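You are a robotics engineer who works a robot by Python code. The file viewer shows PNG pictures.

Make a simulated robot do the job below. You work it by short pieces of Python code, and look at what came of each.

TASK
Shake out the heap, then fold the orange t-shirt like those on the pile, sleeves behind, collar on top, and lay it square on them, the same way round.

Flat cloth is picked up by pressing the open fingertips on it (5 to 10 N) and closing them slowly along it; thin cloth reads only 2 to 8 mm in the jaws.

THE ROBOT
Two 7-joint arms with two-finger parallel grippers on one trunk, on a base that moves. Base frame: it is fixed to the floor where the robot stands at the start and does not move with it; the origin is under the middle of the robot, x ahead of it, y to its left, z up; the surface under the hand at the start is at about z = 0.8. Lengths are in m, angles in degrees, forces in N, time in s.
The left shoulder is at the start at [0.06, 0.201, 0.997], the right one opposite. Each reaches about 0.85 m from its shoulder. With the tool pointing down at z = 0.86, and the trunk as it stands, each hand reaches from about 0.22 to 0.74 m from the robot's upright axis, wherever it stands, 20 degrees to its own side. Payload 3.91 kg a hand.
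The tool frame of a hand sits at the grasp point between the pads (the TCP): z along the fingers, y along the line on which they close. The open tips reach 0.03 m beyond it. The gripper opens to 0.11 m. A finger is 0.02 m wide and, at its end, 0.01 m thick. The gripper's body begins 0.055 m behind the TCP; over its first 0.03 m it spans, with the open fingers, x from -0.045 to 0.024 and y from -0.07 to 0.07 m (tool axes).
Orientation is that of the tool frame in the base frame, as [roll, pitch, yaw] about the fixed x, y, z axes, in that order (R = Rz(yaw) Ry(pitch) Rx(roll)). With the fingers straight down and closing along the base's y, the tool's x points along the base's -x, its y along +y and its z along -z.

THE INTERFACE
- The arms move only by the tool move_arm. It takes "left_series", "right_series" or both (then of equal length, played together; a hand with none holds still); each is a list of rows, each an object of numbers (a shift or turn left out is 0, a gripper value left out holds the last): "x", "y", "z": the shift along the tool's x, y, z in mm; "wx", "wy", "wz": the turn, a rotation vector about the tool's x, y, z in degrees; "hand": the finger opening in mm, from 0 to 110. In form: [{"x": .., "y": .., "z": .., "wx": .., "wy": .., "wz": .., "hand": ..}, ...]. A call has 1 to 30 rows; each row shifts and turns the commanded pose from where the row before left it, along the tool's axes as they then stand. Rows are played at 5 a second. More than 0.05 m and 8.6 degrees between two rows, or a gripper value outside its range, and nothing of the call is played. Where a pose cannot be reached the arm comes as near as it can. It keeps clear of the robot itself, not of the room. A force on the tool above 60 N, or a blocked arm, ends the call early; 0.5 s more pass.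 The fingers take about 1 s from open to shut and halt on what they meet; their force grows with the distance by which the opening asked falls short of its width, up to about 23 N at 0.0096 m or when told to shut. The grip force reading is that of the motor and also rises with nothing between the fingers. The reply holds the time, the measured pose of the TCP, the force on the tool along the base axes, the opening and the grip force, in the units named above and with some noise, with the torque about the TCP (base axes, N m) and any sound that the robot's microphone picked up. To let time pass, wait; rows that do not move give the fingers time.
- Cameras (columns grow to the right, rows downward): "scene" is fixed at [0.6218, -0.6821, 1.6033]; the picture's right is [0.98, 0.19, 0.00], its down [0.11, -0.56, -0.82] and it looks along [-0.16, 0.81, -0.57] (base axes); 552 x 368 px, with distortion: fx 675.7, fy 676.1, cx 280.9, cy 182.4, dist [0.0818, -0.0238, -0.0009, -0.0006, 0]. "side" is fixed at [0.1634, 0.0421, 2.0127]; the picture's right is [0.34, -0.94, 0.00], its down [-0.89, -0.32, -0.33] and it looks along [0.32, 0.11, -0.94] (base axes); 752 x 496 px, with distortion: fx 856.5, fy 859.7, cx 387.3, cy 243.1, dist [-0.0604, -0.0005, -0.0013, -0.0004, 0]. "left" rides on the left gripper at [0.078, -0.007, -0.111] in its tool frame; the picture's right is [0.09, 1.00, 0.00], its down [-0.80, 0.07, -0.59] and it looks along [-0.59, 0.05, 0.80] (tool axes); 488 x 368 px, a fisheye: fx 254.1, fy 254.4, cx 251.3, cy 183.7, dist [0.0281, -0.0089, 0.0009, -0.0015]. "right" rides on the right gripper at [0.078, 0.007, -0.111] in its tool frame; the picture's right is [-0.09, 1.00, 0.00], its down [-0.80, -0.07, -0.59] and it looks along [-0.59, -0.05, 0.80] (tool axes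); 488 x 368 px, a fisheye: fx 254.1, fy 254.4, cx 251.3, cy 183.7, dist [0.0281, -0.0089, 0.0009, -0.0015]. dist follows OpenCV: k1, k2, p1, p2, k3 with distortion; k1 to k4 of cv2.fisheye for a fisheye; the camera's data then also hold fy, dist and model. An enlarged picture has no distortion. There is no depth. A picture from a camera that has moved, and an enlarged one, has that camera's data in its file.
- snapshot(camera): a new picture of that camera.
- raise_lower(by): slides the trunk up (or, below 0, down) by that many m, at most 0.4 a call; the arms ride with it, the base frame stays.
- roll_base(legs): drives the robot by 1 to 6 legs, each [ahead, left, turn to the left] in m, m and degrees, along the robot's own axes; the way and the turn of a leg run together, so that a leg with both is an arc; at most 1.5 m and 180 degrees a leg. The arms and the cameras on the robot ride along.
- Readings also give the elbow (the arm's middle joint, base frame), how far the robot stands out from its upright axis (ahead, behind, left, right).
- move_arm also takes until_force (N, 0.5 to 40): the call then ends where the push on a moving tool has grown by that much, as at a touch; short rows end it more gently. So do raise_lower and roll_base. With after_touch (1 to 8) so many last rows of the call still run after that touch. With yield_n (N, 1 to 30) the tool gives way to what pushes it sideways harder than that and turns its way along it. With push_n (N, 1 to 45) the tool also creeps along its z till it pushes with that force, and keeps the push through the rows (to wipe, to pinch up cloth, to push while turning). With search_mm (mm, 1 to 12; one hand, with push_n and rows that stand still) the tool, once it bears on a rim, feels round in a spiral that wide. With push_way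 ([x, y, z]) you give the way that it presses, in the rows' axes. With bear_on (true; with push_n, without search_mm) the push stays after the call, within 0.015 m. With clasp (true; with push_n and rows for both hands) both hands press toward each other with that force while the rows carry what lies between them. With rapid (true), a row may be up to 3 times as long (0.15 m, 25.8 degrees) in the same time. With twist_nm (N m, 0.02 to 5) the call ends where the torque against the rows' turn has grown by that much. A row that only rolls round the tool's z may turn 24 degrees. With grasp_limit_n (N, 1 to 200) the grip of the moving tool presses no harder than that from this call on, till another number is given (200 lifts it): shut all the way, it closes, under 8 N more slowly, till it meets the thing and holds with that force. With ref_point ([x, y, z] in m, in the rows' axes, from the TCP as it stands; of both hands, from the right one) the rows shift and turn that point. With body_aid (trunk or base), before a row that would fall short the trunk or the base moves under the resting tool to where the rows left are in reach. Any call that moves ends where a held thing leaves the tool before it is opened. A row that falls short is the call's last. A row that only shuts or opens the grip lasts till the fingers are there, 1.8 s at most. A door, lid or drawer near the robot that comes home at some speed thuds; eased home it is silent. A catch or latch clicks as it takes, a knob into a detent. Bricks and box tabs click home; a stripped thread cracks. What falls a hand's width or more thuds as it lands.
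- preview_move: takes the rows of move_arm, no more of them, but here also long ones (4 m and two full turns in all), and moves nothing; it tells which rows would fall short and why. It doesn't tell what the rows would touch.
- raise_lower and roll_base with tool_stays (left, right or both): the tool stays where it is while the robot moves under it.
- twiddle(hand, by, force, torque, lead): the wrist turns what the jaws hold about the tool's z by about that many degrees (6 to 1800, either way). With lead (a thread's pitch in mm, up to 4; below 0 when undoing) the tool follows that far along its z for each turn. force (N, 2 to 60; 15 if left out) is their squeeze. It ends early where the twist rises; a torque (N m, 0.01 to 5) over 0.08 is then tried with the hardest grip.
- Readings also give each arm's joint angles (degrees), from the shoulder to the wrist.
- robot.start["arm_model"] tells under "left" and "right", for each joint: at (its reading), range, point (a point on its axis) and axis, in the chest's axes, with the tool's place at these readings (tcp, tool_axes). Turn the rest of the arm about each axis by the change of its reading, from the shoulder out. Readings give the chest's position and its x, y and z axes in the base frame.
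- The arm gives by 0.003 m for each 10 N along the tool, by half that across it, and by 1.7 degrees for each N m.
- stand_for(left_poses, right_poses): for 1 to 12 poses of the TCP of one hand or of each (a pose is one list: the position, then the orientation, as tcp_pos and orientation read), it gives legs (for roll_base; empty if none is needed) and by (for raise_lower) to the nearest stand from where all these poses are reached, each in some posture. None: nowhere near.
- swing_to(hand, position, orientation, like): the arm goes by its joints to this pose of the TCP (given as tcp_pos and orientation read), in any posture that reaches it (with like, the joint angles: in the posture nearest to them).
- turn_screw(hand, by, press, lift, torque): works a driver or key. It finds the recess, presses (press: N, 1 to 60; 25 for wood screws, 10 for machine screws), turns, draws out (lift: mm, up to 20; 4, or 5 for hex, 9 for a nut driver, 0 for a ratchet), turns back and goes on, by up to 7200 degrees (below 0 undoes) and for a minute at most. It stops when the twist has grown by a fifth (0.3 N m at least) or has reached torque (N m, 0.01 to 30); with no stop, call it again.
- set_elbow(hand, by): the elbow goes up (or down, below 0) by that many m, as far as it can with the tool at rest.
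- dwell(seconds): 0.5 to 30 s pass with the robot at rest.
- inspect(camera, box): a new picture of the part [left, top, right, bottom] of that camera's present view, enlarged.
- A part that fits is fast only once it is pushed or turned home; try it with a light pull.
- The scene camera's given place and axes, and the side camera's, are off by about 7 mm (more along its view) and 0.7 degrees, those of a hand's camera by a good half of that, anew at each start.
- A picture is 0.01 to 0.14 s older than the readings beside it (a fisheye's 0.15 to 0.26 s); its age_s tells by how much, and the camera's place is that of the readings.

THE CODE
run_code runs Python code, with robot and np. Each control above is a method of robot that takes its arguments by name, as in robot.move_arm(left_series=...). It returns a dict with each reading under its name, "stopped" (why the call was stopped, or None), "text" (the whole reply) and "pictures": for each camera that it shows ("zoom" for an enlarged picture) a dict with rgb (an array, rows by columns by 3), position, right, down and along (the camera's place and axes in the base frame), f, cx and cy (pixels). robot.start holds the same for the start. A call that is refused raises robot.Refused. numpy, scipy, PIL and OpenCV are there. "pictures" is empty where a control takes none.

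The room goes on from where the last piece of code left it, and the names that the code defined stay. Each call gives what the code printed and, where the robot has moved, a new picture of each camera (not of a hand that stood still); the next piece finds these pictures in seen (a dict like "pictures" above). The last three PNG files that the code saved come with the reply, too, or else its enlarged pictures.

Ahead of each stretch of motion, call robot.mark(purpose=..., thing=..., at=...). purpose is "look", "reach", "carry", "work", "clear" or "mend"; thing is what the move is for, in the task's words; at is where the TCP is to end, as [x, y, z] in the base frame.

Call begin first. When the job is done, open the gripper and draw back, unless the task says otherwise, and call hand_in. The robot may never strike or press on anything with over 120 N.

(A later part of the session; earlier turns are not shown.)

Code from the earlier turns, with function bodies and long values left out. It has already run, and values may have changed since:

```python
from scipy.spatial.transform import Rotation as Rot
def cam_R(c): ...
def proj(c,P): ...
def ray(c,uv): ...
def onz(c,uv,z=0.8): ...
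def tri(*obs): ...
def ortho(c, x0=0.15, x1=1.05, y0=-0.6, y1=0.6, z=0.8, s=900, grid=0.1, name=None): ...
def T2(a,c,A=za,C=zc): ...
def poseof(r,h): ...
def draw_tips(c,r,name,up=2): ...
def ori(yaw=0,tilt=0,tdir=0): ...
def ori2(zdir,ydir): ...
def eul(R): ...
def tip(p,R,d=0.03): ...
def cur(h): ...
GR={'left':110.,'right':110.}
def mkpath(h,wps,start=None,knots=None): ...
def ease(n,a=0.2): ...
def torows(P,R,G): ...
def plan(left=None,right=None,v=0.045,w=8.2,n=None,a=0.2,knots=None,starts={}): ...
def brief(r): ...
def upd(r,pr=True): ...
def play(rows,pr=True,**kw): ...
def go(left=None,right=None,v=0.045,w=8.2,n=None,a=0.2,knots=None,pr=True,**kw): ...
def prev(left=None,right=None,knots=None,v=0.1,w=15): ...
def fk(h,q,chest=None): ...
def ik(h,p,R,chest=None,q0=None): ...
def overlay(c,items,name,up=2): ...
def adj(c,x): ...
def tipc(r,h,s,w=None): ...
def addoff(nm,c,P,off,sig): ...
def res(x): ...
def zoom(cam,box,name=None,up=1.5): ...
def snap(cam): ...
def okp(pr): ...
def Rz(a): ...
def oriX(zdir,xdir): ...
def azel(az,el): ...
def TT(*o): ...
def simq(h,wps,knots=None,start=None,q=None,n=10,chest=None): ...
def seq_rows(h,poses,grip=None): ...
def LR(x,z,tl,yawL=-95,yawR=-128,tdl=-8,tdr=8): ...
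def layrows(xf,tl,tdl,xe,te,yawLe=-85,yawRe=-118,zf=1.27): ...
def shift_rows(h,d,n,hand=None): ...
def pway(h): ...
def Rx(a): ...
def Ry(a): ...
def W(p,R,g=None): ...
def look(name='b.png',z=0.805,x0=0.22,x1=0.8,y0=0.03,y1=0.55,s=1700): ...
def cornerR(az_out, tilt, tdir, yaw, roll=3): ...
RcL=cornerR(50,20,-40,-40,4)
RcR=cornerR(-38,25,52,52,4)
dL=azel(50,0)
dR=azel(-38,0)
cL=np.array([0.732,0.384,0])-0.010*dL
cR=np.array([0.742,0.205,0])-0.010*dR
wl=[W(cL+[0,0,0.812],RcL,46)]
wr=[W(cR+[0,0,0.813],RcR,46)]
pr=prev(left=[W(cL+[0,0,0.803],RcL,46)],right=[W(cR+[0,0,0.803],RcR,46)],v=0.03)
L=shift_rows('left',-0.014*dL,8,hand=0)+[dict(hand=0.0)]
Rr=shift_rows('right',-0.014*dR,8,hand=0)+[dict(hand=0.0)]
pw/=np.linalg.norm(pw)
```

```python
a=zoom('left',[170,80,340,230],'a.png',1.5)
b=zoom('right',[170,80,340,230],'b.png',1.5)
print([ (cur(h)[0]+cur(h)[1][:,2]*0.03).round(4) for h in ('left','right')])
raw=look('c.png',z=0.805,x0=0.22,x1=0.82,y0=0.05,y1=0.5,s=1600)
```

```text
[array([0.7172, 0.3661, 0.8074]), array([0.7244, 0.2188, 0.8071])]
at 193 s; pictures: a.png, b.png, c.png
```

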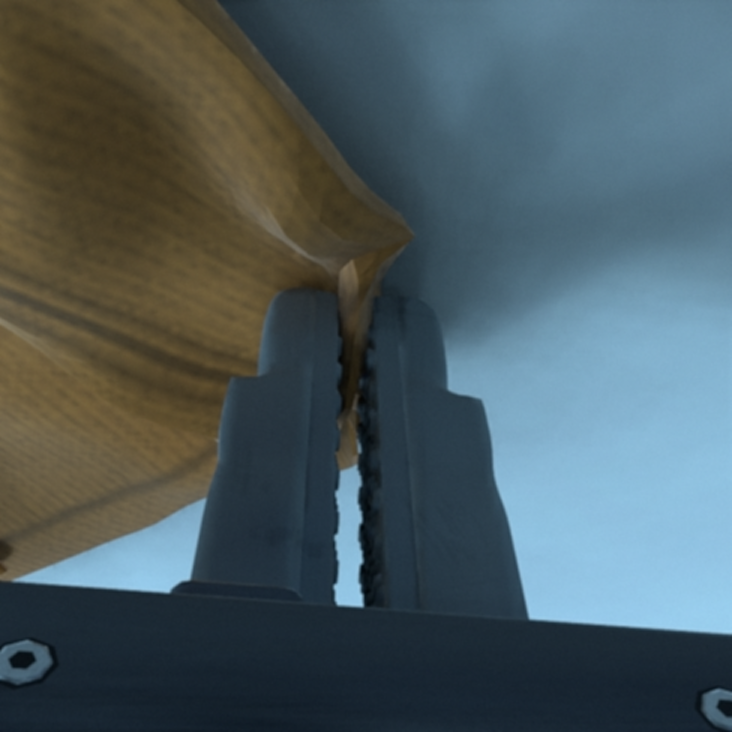

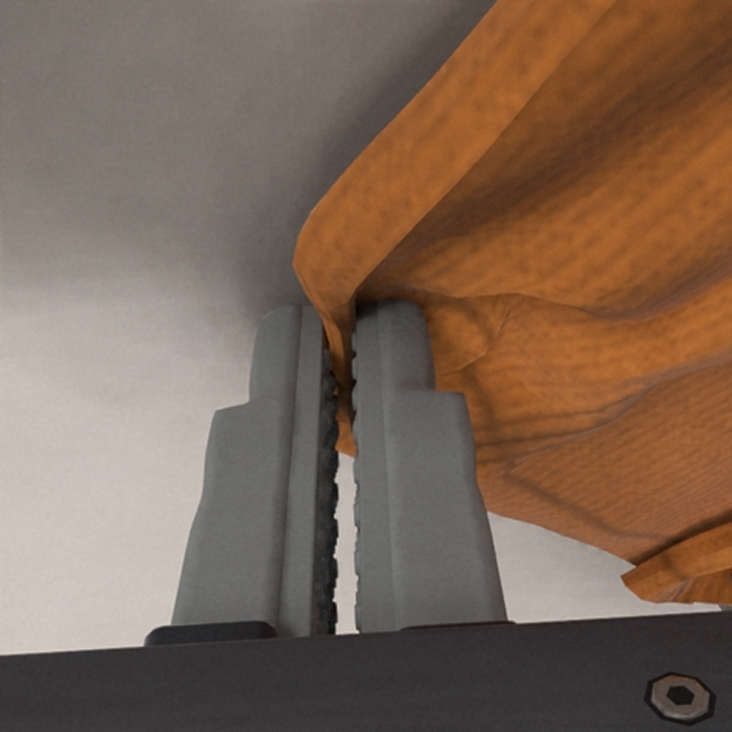

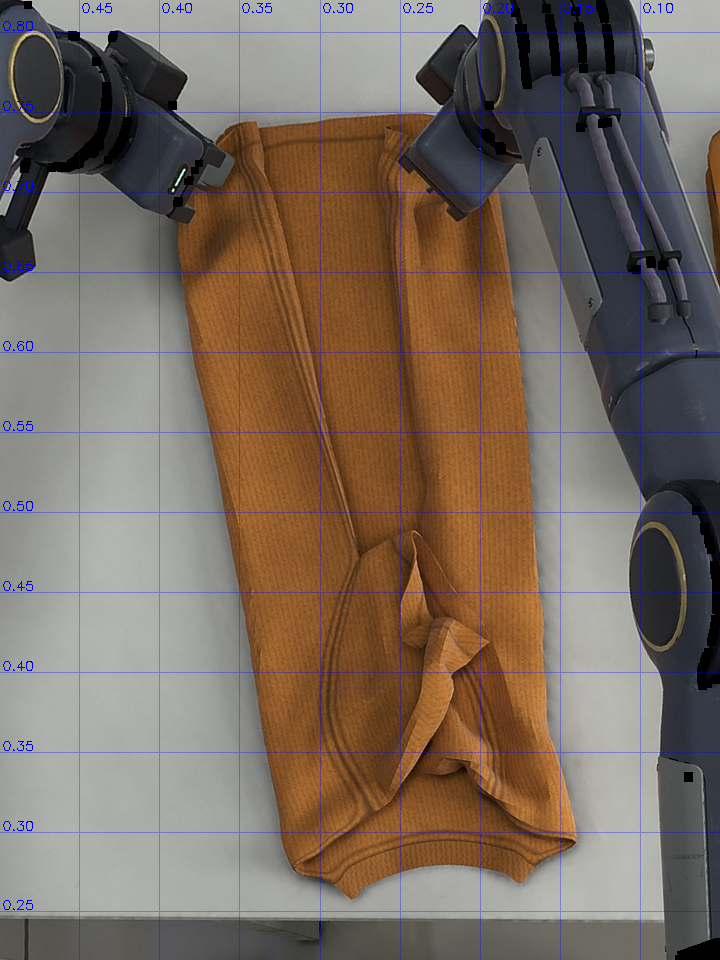

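```python
def tips(h): p,R=cur(h); return p+R[:,2]*0.03
tL,tR=tips('left'),tips('right')
eL=np.array([0.293,0.305,0.832]); eR=np.array([0.311,0.155,0.832])
RL0,RR0=cur('left')[1],cur('right')[1]
# fraction along, height over table, fraction of yaw
prof=[(0.07,0.065,0.12),(0.26,0.135,0.32),(0.5,0.168,0.5),(0.74,0.14,0.68),(0.92,0.085,0.86),(1.0,0.03,1.0)]
def foldwps(t0,e,R0_,dyaw):
    out=[]
    for f,h,g in prof:
        p=t0+(e-t0)*f; p[2]=0.803+h
        out.append(W(p,Rz(dyaw*g)@R0_,0))
    return out
FL=foldwps(tL,eL,RL0,-92); FR=foldwps(tR,eR,RR0,84)
print(np.linalg.norm(tL-tR),np.linalg.norm(eL-eR))
pr=prev(FL,FR)
simq('left',FL,n=8); simq('right',FR,n=8)
print(eul(FL[-1][1]),eul(FR[-1][1]), FL[-1][1][:,1],FR[-1][1][:,1])
```

```text
0.14753189941373354 0.15107613974417006
every row is in reach
left [0.6815 0.371  0.8977] [ 11.  62.  36.  48. -37.  69. -35.] 0.0
left [0.6337 0.3646 0.9476] [ 14.  54.  41.  57. -35.  74. -43.] 0.0
left [0.5751 0.3563 0.9808] [ 17.  47.  46.  68. -32.  76. -48.] 0.0
left [0.5085 0.3463 0.9991] [ 22.  39.  51.  81. -29.  76. -54.] 0.0
left [0.4415 0.336  0.985 ] [ 27.  34.  56.  95. -27.  73. -60.] 0.0
left [0.3803 0.3261 0.9563] [ 31.  33.  60. 107. -27.  68. -66.] 0.0
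left [0.3309 0.3174 0.9126] [ 32.  35.  61. 117. -31.  63. -70.] 0.0
left [0.3014 0.3113 0.8611] [ 28.  42.  56. 123. -40.  59. -73.] 0.0
right [0.691  0.2022 0.8949] [ -8.  67.   9.  40.  -7.  64. -49.] 0.0
right [0.6462 0.1943 0.9446] [ -7.  58.  12.  49.  -7.  68. -57.] 0.0
right [0.5903 0.1851 0.9782] [ -5.  48.  16.  61.  -7.  71. -64.] 0.0
right [0.5264 0.1751 0.9978] [ -3.  39.  19.  74.  -6.  71. -71.] 0.0
right [0.462  0.1654 0.9857] [  0.  32.  22.  88.  -5.  69. -79.] 0.0
right [0.4021 0.1569 0.958 ] [  4.  28.  24. 100.  -5.  65. -88.] 0.0
right [0.352  0.1503 0.9142] [  6.  28.  26. 111.  -8.  60. -97.] 0.0
right [0.3214 0.1473 0.8601] [   6.   34.   25.  117.  -14.   53. -103.] 0.0
[-175.6   20.1   49.6] [176.   25.3 -45.9] [ 0.7422 -0.6663 -0.072 ] [-0.6956 -0.7156  0.0631]
at 193 s; pictures: scene, side
```

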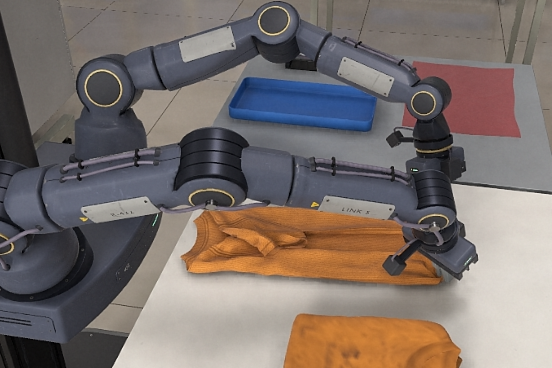

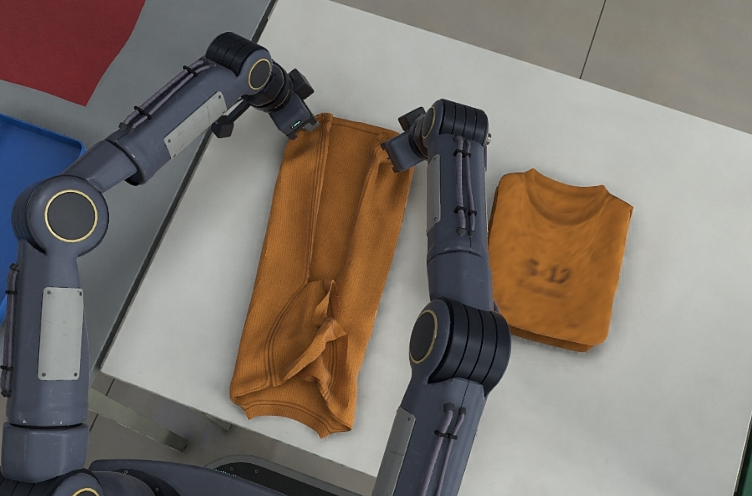

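```python
from scipy.spatial.transform import Slerp
ReL=cornerR(138,20,228,-132,4); ReR=cornerR(226,22,136,136,4)
def slerpR(A,B,g): return Slerp([0,1],Rot.from_matrix(np.array([A,B])))(g).as_matrix()
def foldwps(t0,e,A,B,prof):
    out=[]
    for f,h,g in prof:
        p=t0+(e-t0)*f; p[2]=0.803+h
        out.append(W(p,slerpR(A,B,g),0))
    return out
prof=[(0.07,0.065,0.12),(0.26,0.135,0.34),(0.5,0.168,0.54),(0.74,0.14,0.76),(0.92,0.08,0.95)]
FL=foldwps(tL,eL,RL0,ReL,prof); FR=foldwps(tR,eR,RR0,ReR,prof)
print(ReL[:,1],ReR[:,1])
if okp(prev(FL,FR)):
    robot.mark(purpose='work',thing='fold the hem half of the orange t-shirt onto its shoulders',at=[0.31,0.23,0.86])
    go(FL,FR,v=0.028)
    raw=look('c.png',z=0.805,x0=0.2,x1=0.65,y0=0.03,y1=0.45,s=1800)
```

```text
[ 0.7413 -0.6675  0.0698] [-0.693  -0.7176 -0.0698]
every row is in reach
t=198.0 stop=None
 left p=[0.3313, 0.3182, 0.9085] o=[176.4, 20.2, 51.3] F=[0.6, 0.7, -0.7] w=0.0038 gf=20.1 q=[35.3, 33.9, 63.1, 120.3, -32.8, 58.1, -79.1]
 right p=[0.3494, 0.1502, 0.9095] o=[-176.4, 22.4, -46.7] F=[0.7, 0.1, 0.3] w=0.0032 gf=22.9 q=[7.0, 26.2, 27.4, 114.6, -10.6, 54.4, -104.1]
["left joints allow a turn about the tool's z of: [130.0, -290.0]", "right joints allow a turn about the tool's z of: [350.0, -120.0]"]
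at 199 s; pictures: scene, right, left, side, c.png
```

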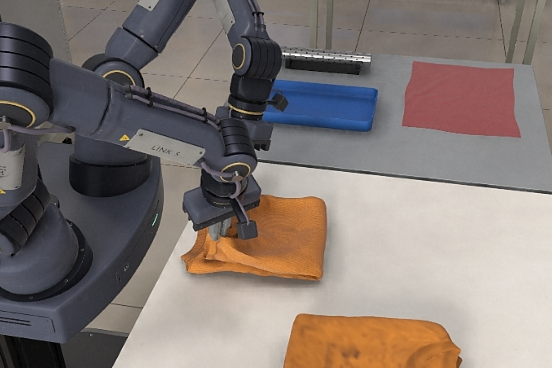

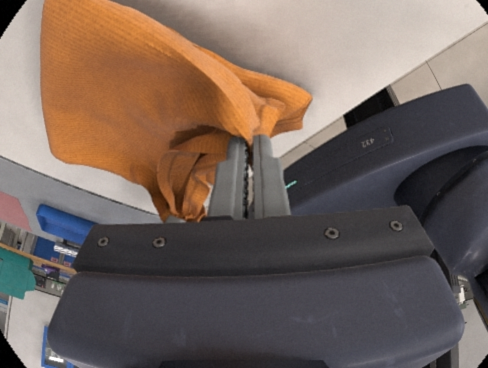

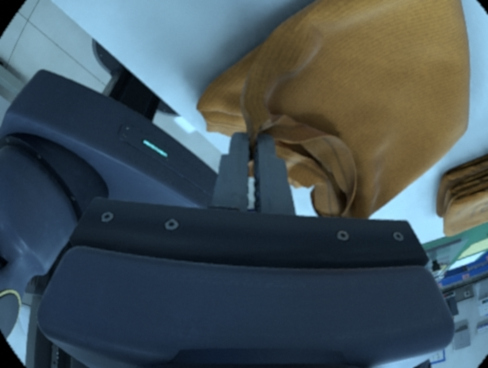

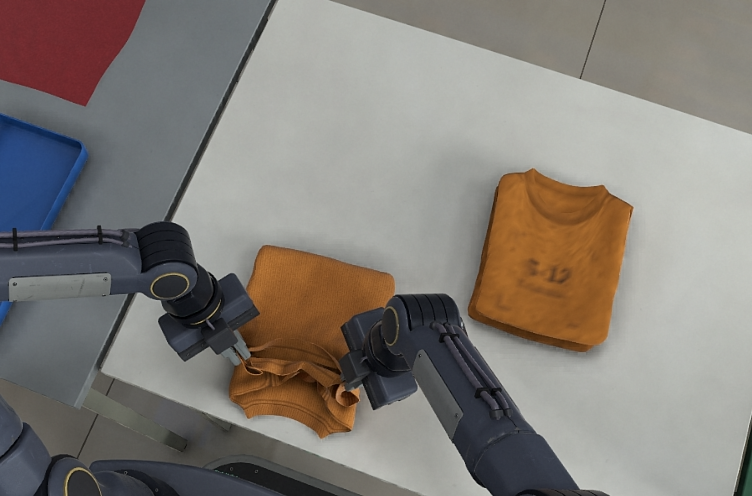

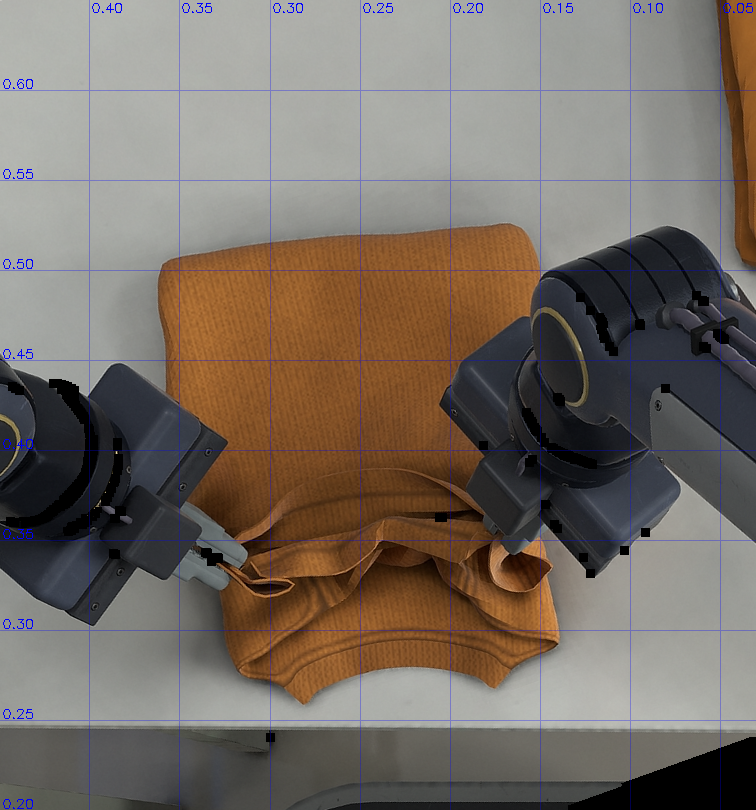

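```python
a=zoom('side',[215,310,385,445],'a.png',1.6)
b=zoom('right',[120,50,340,240],'b.png',1.5)
c=zoom('left',[170,50,390,240],'c.png',1.5)
print(tips('left'),tips('right'))
```

```text
[0.3263 0.309  0.8804] [0.3429 0.1598 0.8818]
at 199 s; pictures: a.png, b.png, c.png
```

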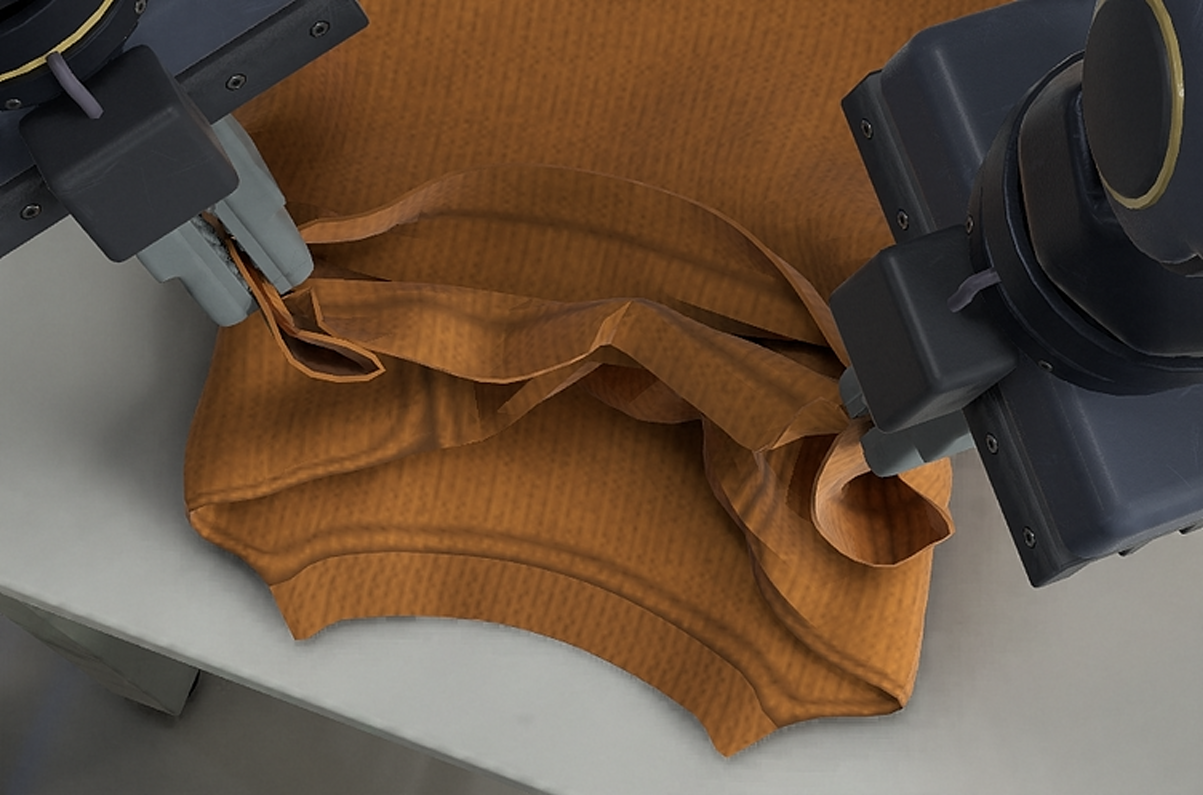

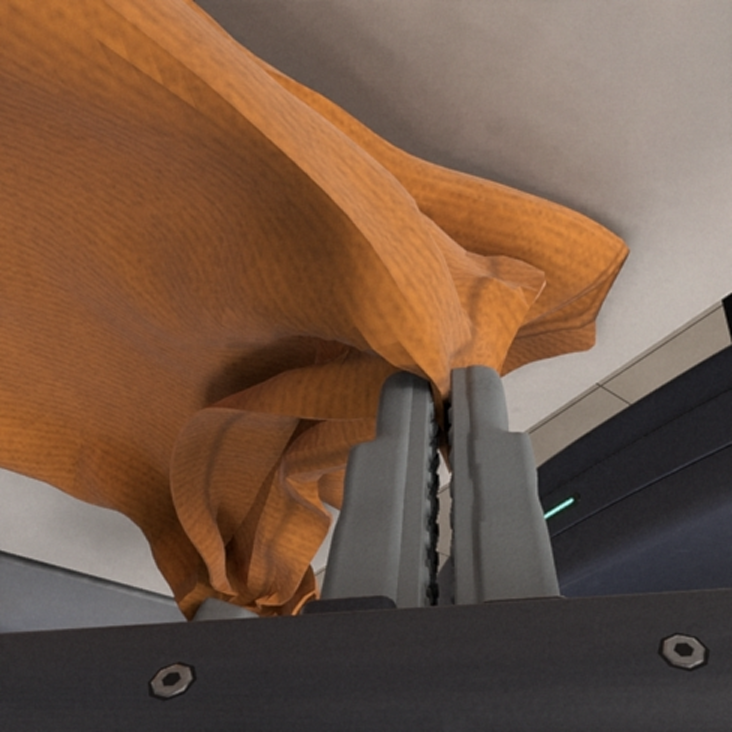

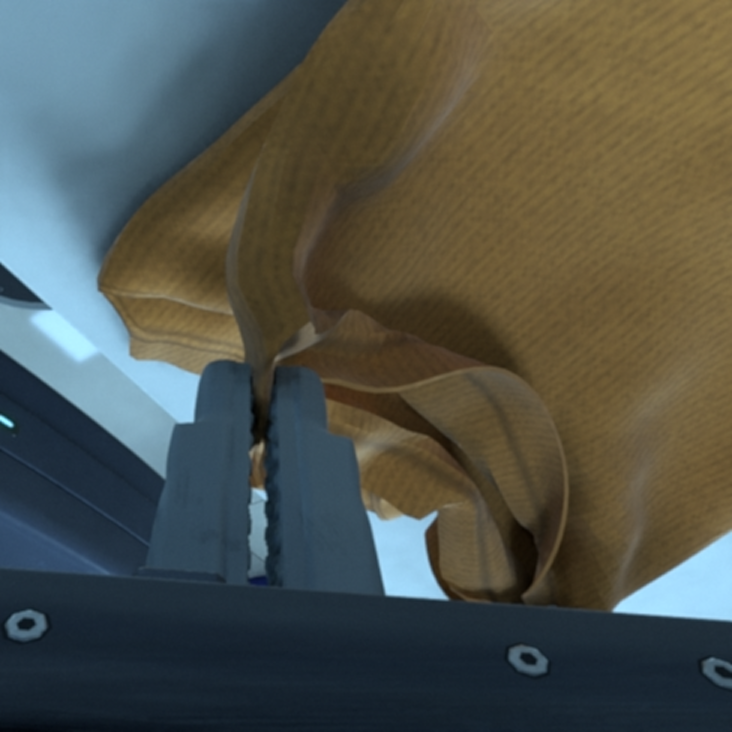

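```python
eL=np.array([0.291,0.316,0.826]); eR=np.array([0.309,0.144,0.826])
FL=[W([0.303,0.317,0.858],ReL,0),W(eL,ReL,0)]; FR=[W([0.321,0.147,0.858],ReR,0),W(eR,ReR,0)]
if okp(prev(FL,FR)):
    robot.mark(purpose='work',thing='fold the hem half of the orange t-shirt onto its shoulders',at=[0.305,0.23,0.854])
    go(FL,FR,v=0.016)
    raw=look('c.png',z=0.805,x0=0.2,x1=0.65,y0=0.03,y1=0.45,s=1800)
    a=zoom('side',[205,320,385,455],'a.png',1.6)
    b=zoom('scene',[160,170,350,297],'b.png',1.6)
```

```text
every row is in reach
t=200.2 stop=None
 left p=[0.2962, 0.325, 0.8535] o=[175.5, 19.9, 46.4] F=[0.6, 0.0, -1.0] w=0.0038 gf=19.8 q=[35.4, 37.3, 57.1, 129.5, -41.5, 48.2, -79.0]
 right p=[0.3167, 0.1349, 0.8539] o=[-175.7, 22.2, -42.4] F=[0.7, 0.7, 0.6] w=0.0032 gf=23.2 q=[9.9, 29.6, 25.1, 123.5, -15.3, 43.6, -108.3]
["left joints allow a turn about the tool's z of: [120.0, -360.0]", "right joints allow a turn about the tool's z of: [360.0, -110.0]"]
at 205 s; pictures: scene, right, left, side, c.png, a.png, b.png
```

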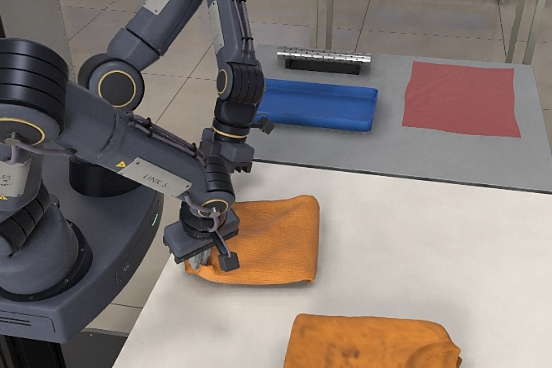

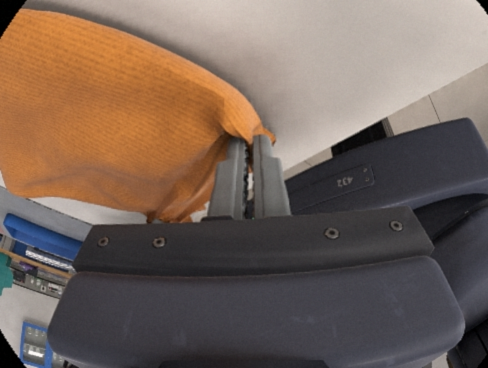

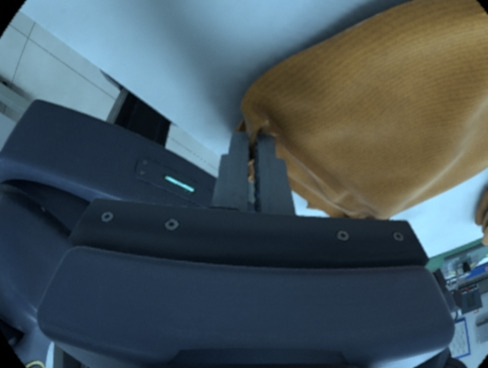

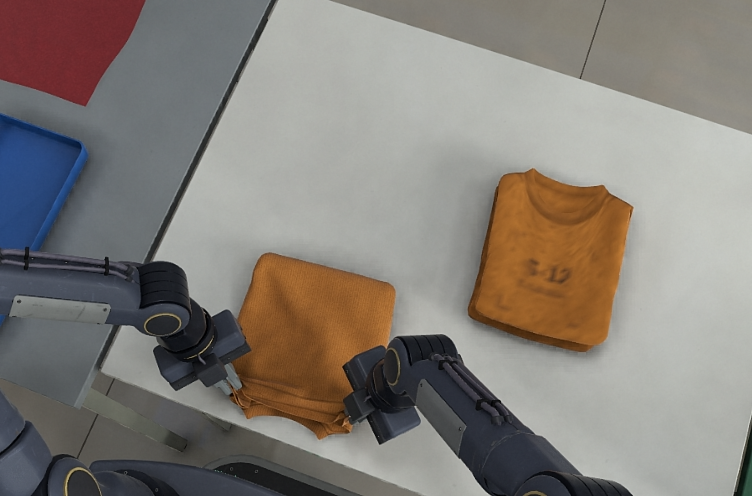

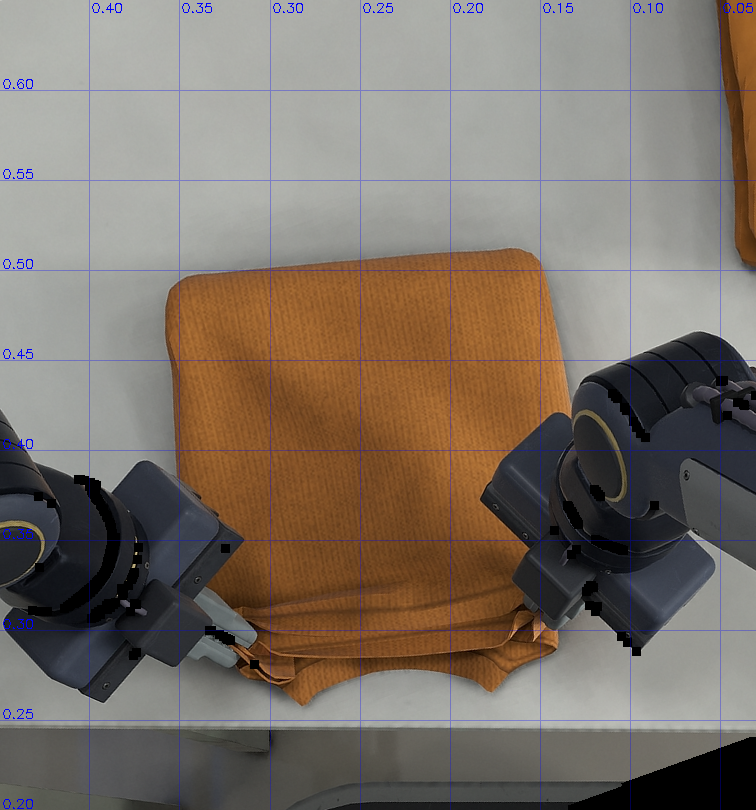

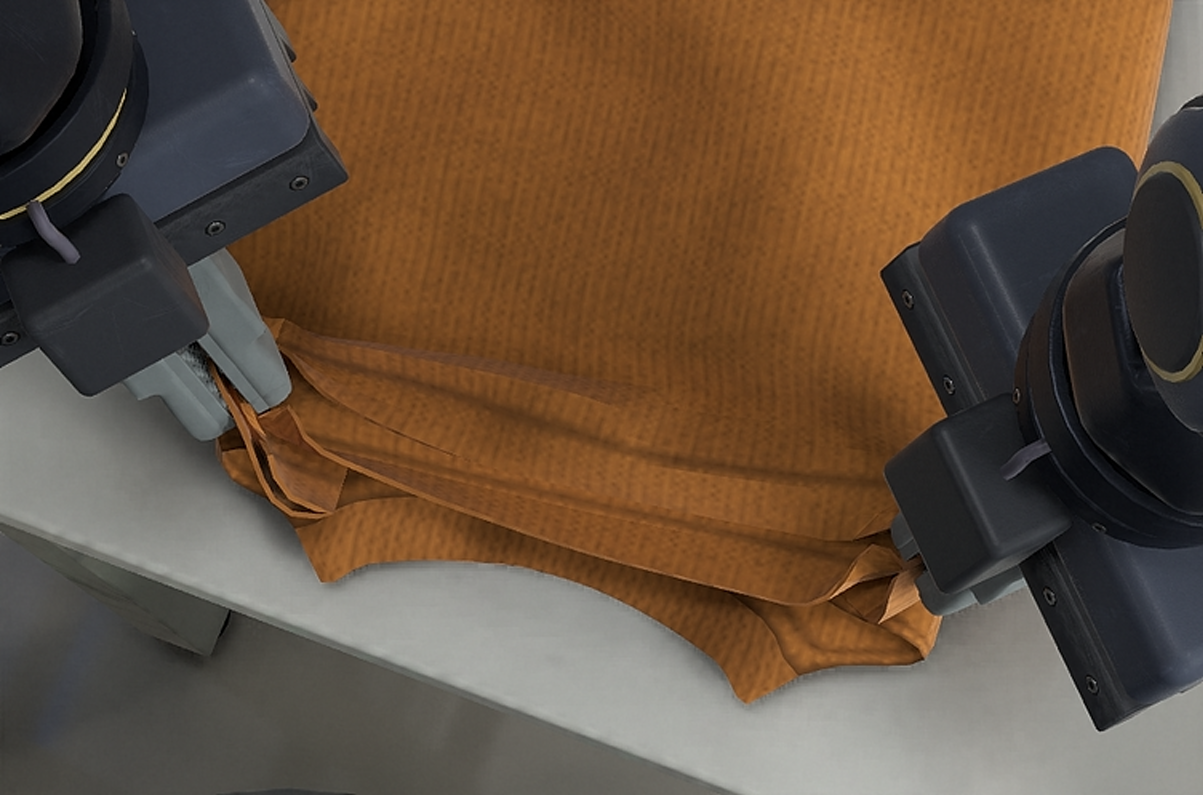

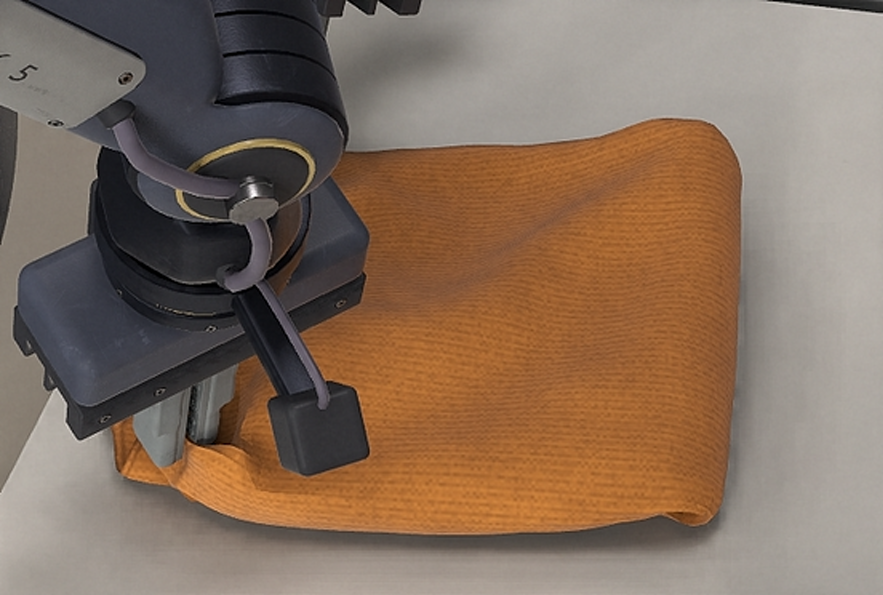

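```python
gL=np.array([0.298,0.312,0.826]); gR=np.array([0.316,0.148,0.826])   # inner pads
dL=azel(148,0); dR=azel(221,0)
RgL=cornerR(148,20,238,-122,6); RgR=cornerR(221,20,131,131,6)
def openrows(h,g,d,Rg):
    t0=tips(h); A=cur(h)[1]; e=g+d*0.021
    fr=[0,0.1,0.3,0.55,0.8,1.0]; hs=[12,20,29,38,46,46]
    poses=[]
    for f in fr:
        R=slerpR(A,Rg,f); poses.append((tip(t0+(e-t0)*f,R),R))
    rows=seq_rows(h,poses)
    for r_,g_ in zip(rows,hs): r_['hand']=float(g_)
    return rows
rows={'left_series':openrows('left',gL,dL,RgL),'right_series':openrows('right',gR,dR,RgR)}
chk={k:v+[dict(z=18.0)] for k,v in rows.items()}
pr=robot.preview_move(**chk); print(pr['text'])
if okp(pr):
    robot.mark(purpose='reach',thing='both shoulder corners of the folded orange t-shirt, all layers',at=[0.30,0.23,0.836])
    play(rows)
    a=zoom('side',[205,320,385,455],'a.png',1.6)
    b=zoom('right',[120,50,340,240],'b.png',1.5)
    c=zoom('left',[150,50,370,240],'c.png',1.5)
```

```text
every row is in reach
t=211.2 stop=None
 left p=[0.2831, 0.3336, 0.854] o=[173.6, 19.6, 55.9] F=[0.6, 0.6, -1.0] w=0.0459 gf=0.1 q=[39.3, 31.2, 57.2, 135.5, -40.6, 39.7, -72.5]
 right p=[0.3046, 0.1246, 0.8549] o=[-173.4, 19.6, -46.8] F=[0.5, 0.1, 0.2] w=0.0457 gf=0.1 q=[10.8, 24.8, 24.2, 129.3, -15.3, 37.3, -105.5]
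["left joints allow a turn about the tool's z of: [130.0, -350.0]", "right joints allow a turn about the tool's z of: [360.0, -110.0]"]
at 211 s; pictures: scene, right, left, side, a.png, b.png, c.png
```

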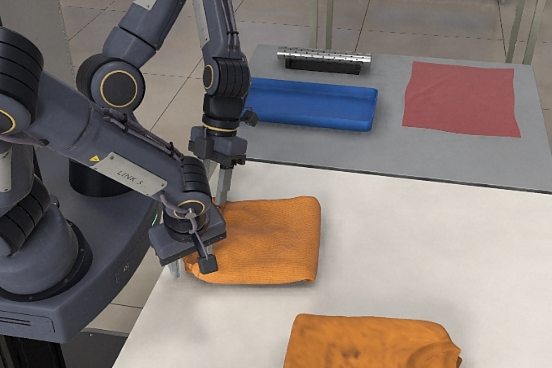

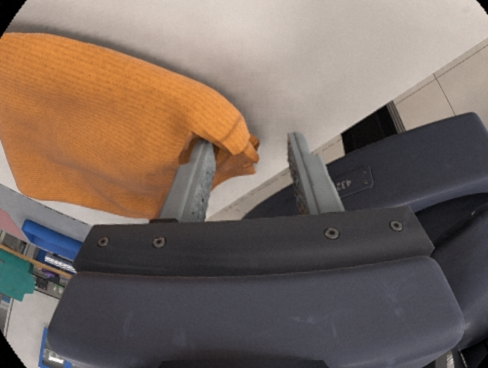

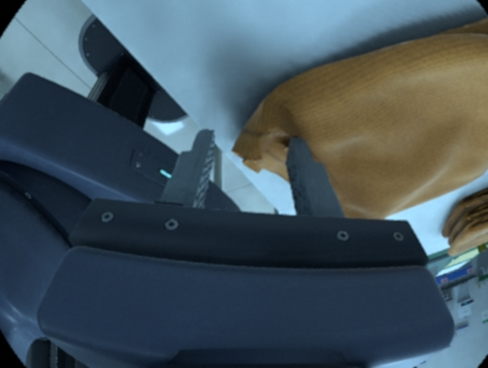

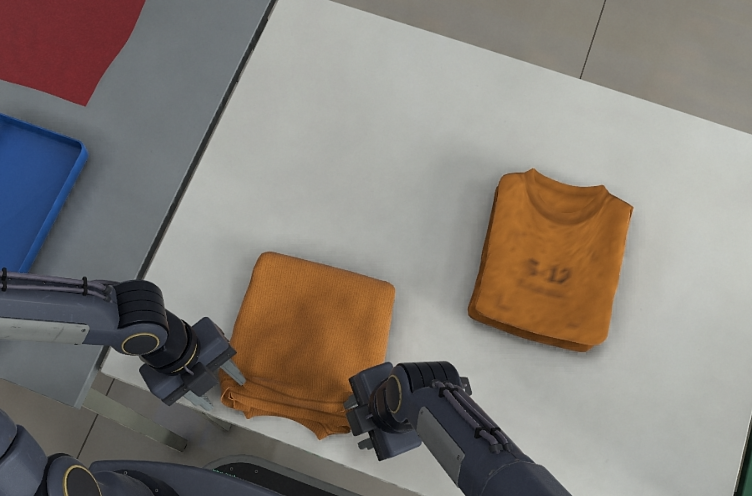

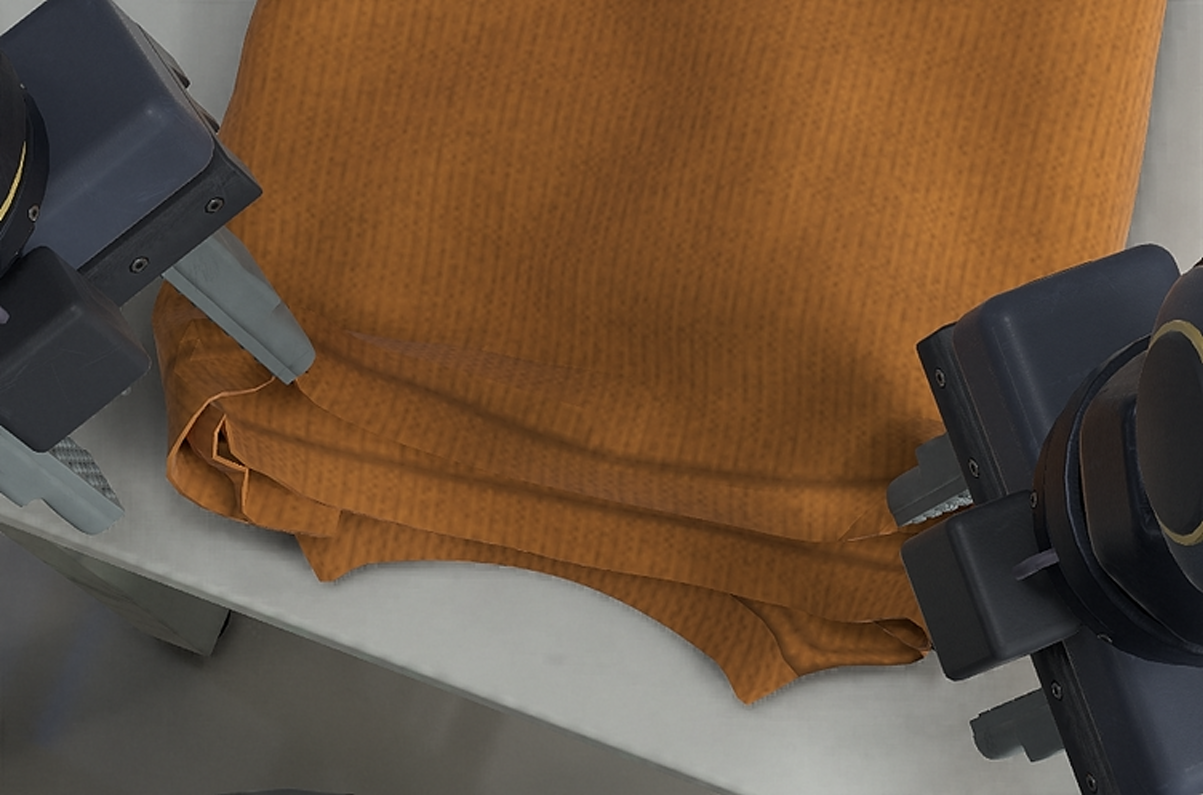

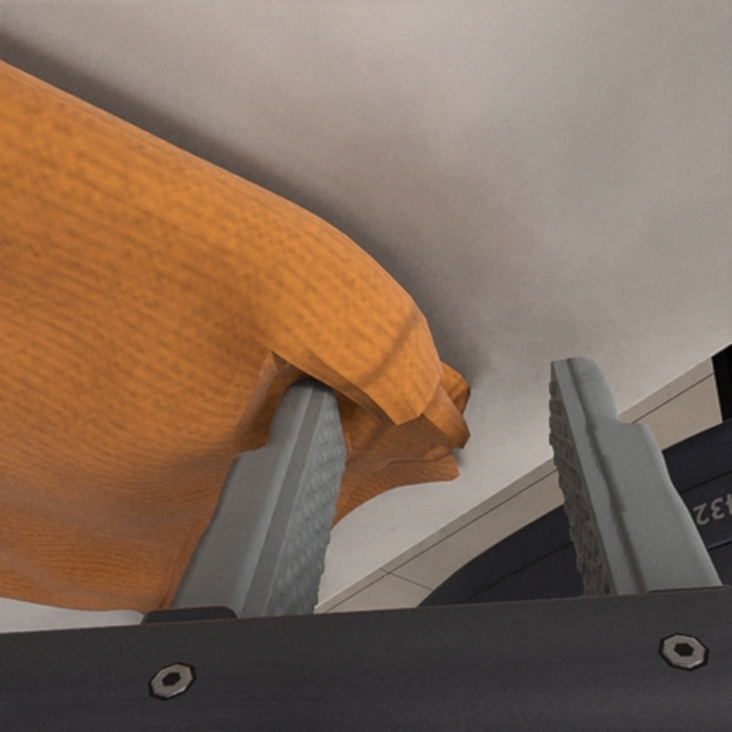

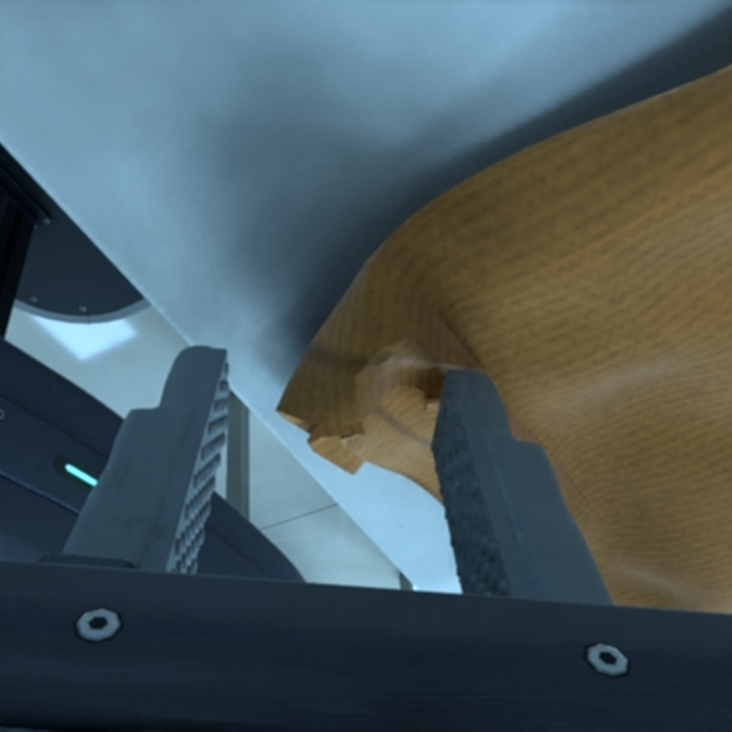

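```python
def downrows(h,dxy,dz1,dz2,n1=2,n2=4):
    p,R=cur(h); out=[]
    for i in range(n1): 
        d=R.T@np.array([dxy[0],dxy[1],-dz1])*1000/n1; out.append(dict(x=float(d[0]),y=float(d[1]),z=float(d[2]),hand=GR[h]))
    for i in range(n2):
        d=R.T@np.array([0,0,-dz2])*1000/n2; out.append(dict(x=float(d[0]),y=float(d[1]),z=float(d[2]),hand=GR[h]))
    return out
print(tips('left'),tips('right'))
r=play({'left_series':downrows('left',(0.005,0.0005),0.006,0.016),'right_series':downrows('right',(0.005,-0.0005),0.007,0.016)},until_force=3)
print(tips('left'),tips('right'))
a=zoom('side',[195,320,385,465],'a.png',1.6)
b=zoom('right',[120,50,340,240],'b.png',1.5)
c=zoom('left',[150,50,370,240],'c.png',1.5)
```

```text
[0.2803 0.3234 0.8259] [0.3003 0.1342 0.8268]
t=213.1 stop=stopped in row 6 (left hand): the force on the tool changed by as much as was asked; the commanded pose now lies on the row's line, as far along as the tool got
 left p=[0.2888, 0.3333, 0.8382] o=[173.5, 19.6, 55.7] F=[0.5, 1.1, 1.6] w=0.0459 gf=0.2 q=[36.8, 34.0, 52.8, 135.0, -44.8, 37.6, -70.8]
 right p=[0.309, 0.1238, 0.8367] o=[-173.4, 19.6, -46.7] F=[0.5, 0.0, 1.0] w=0.0457 gf=0.1 q=[10.6, 28.3, 22.3, 129.0, -17.9, 34.3, -105.1]
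["left joints allow a turn about the tool's z of: [120.0, -350.0]", "right joints allow a turn about the tool's z of: [360.0, -110.0]", "stopped in row 6 (left hand): the force on the tool changed by as much as was asked; the commanded pose now lies on the row's line, as far along as the tool got"]
[0.286  0.3231 0.8101] [0.3047 0.1334 0.8086]
at 213 s; pictures: scene, right, left, side, a.png, b.png, c.png
```

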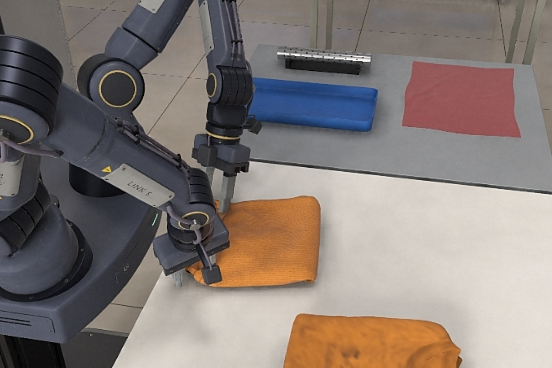

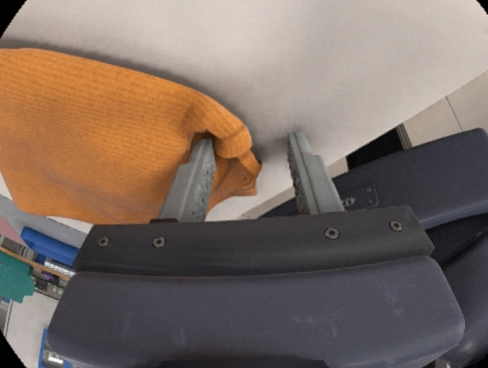

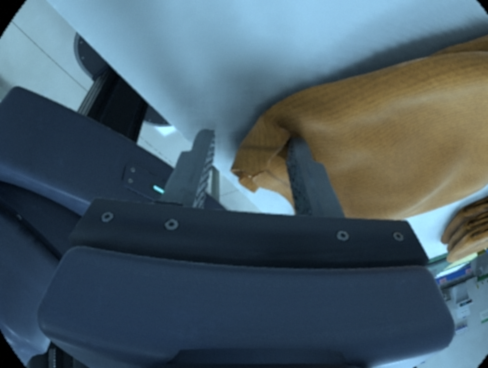

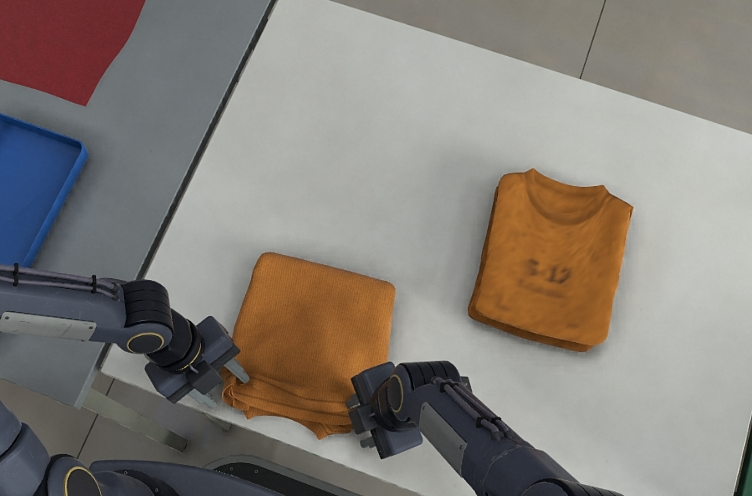

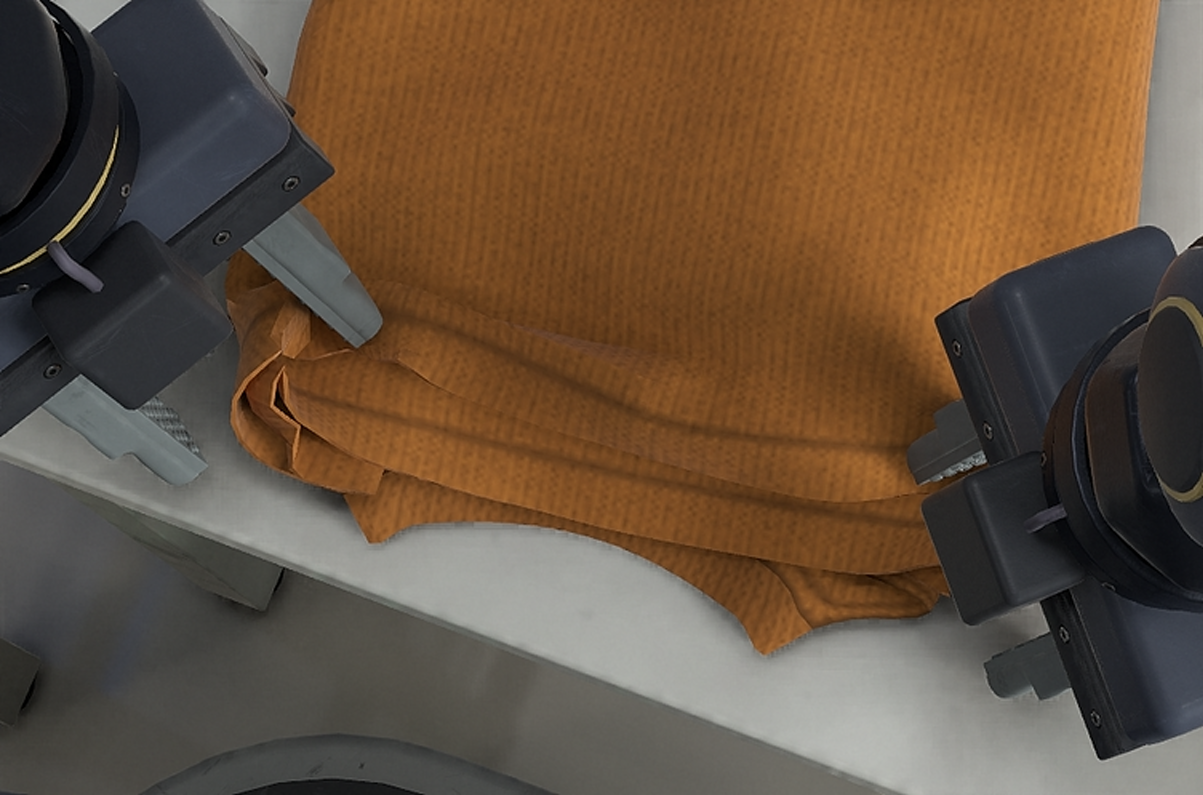

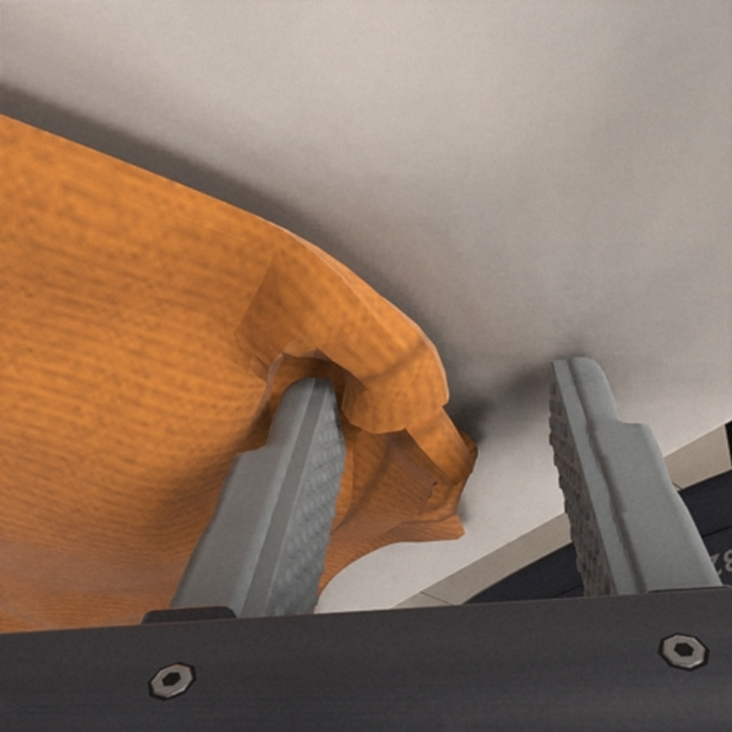

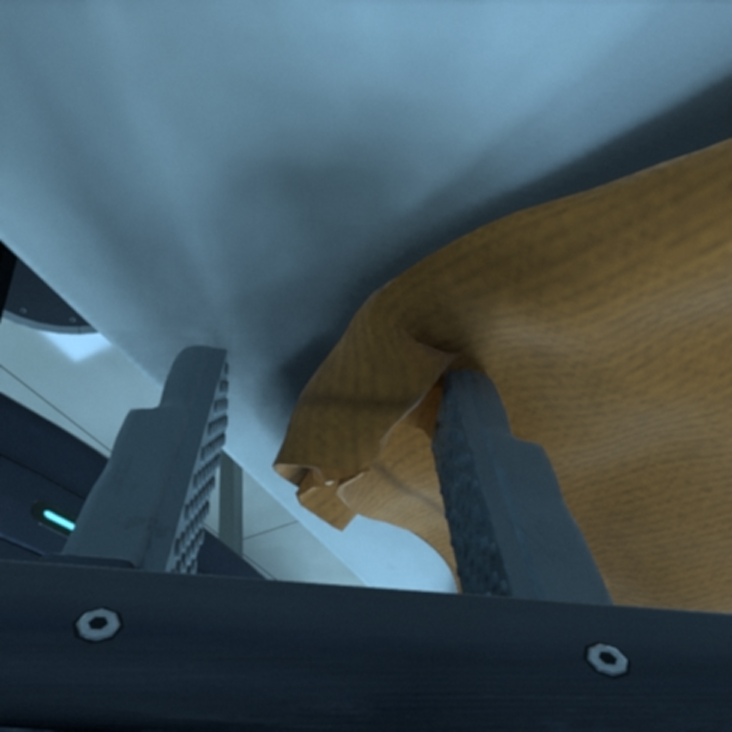

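```python
L=[dict(hand=46.0)]*2+shift_rows('left',-0.018*dL,8,hand=0)+[dict(hand=0.0)]
Rr=[dict(hand=46.0)]*2+shift_rows('right',-0.018*dR,8,hand=0)+[dict(hand=0.0)]
print(pway('left'),pway('right'))
pw=(np.array(pway('left'))+np.array(pway('right')))/2; pw/=np.linalg.norm(pw)
r=play({'left_series':L,'right_series':Rr},push_n=6,push_way=[float(x) for x in pw])
print(tips('left'),tips('right'))
a=zoom('side',[195,320,385,465],'a.png',1.6)
b=zoom('right',[150,60,340,230],'b.png',1.5)
c=zoom('left',[160,60,350,230],'c.png',1.5)
```

```text
[0.33545156975025503, -0.10664393120953015, 0.9360017715198333] [0.335451569750255, 0.10827739922394018, 0.9358142172297818]
t=215.7 stop=None
 left p=[0.3034, 0.3248, 0.8389] o=[173.7, 19.9, 55.7] F=[-0.8, 1.6, 5.7] w=0.0083 gf=3.7 q=[34.3, 36.3, 51.9, 131.7, -44.7, 39.3, -70.4]
 right p=[0.3232, 0.1353, 0.8356] o=[-173.2, 19.6, -46.7] F=[0.1, -0.9, 5.3] w=0.0038 gf=18.9 q=[8.6, 30.7, 22.0, 126.0, -18.3, 34.9, -103.4]
["left joints allow a turn about the tool's z of: [120.0, -350.0]", "right joints allow a turn about the tool's z of: [350.0, -110.0]"]
[0.3004 0.3146 0.8109] [0.3189 0.145  0.8075]
at 216 s; pictures: scene, right, left, side, a.png, b.png, c.png
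```

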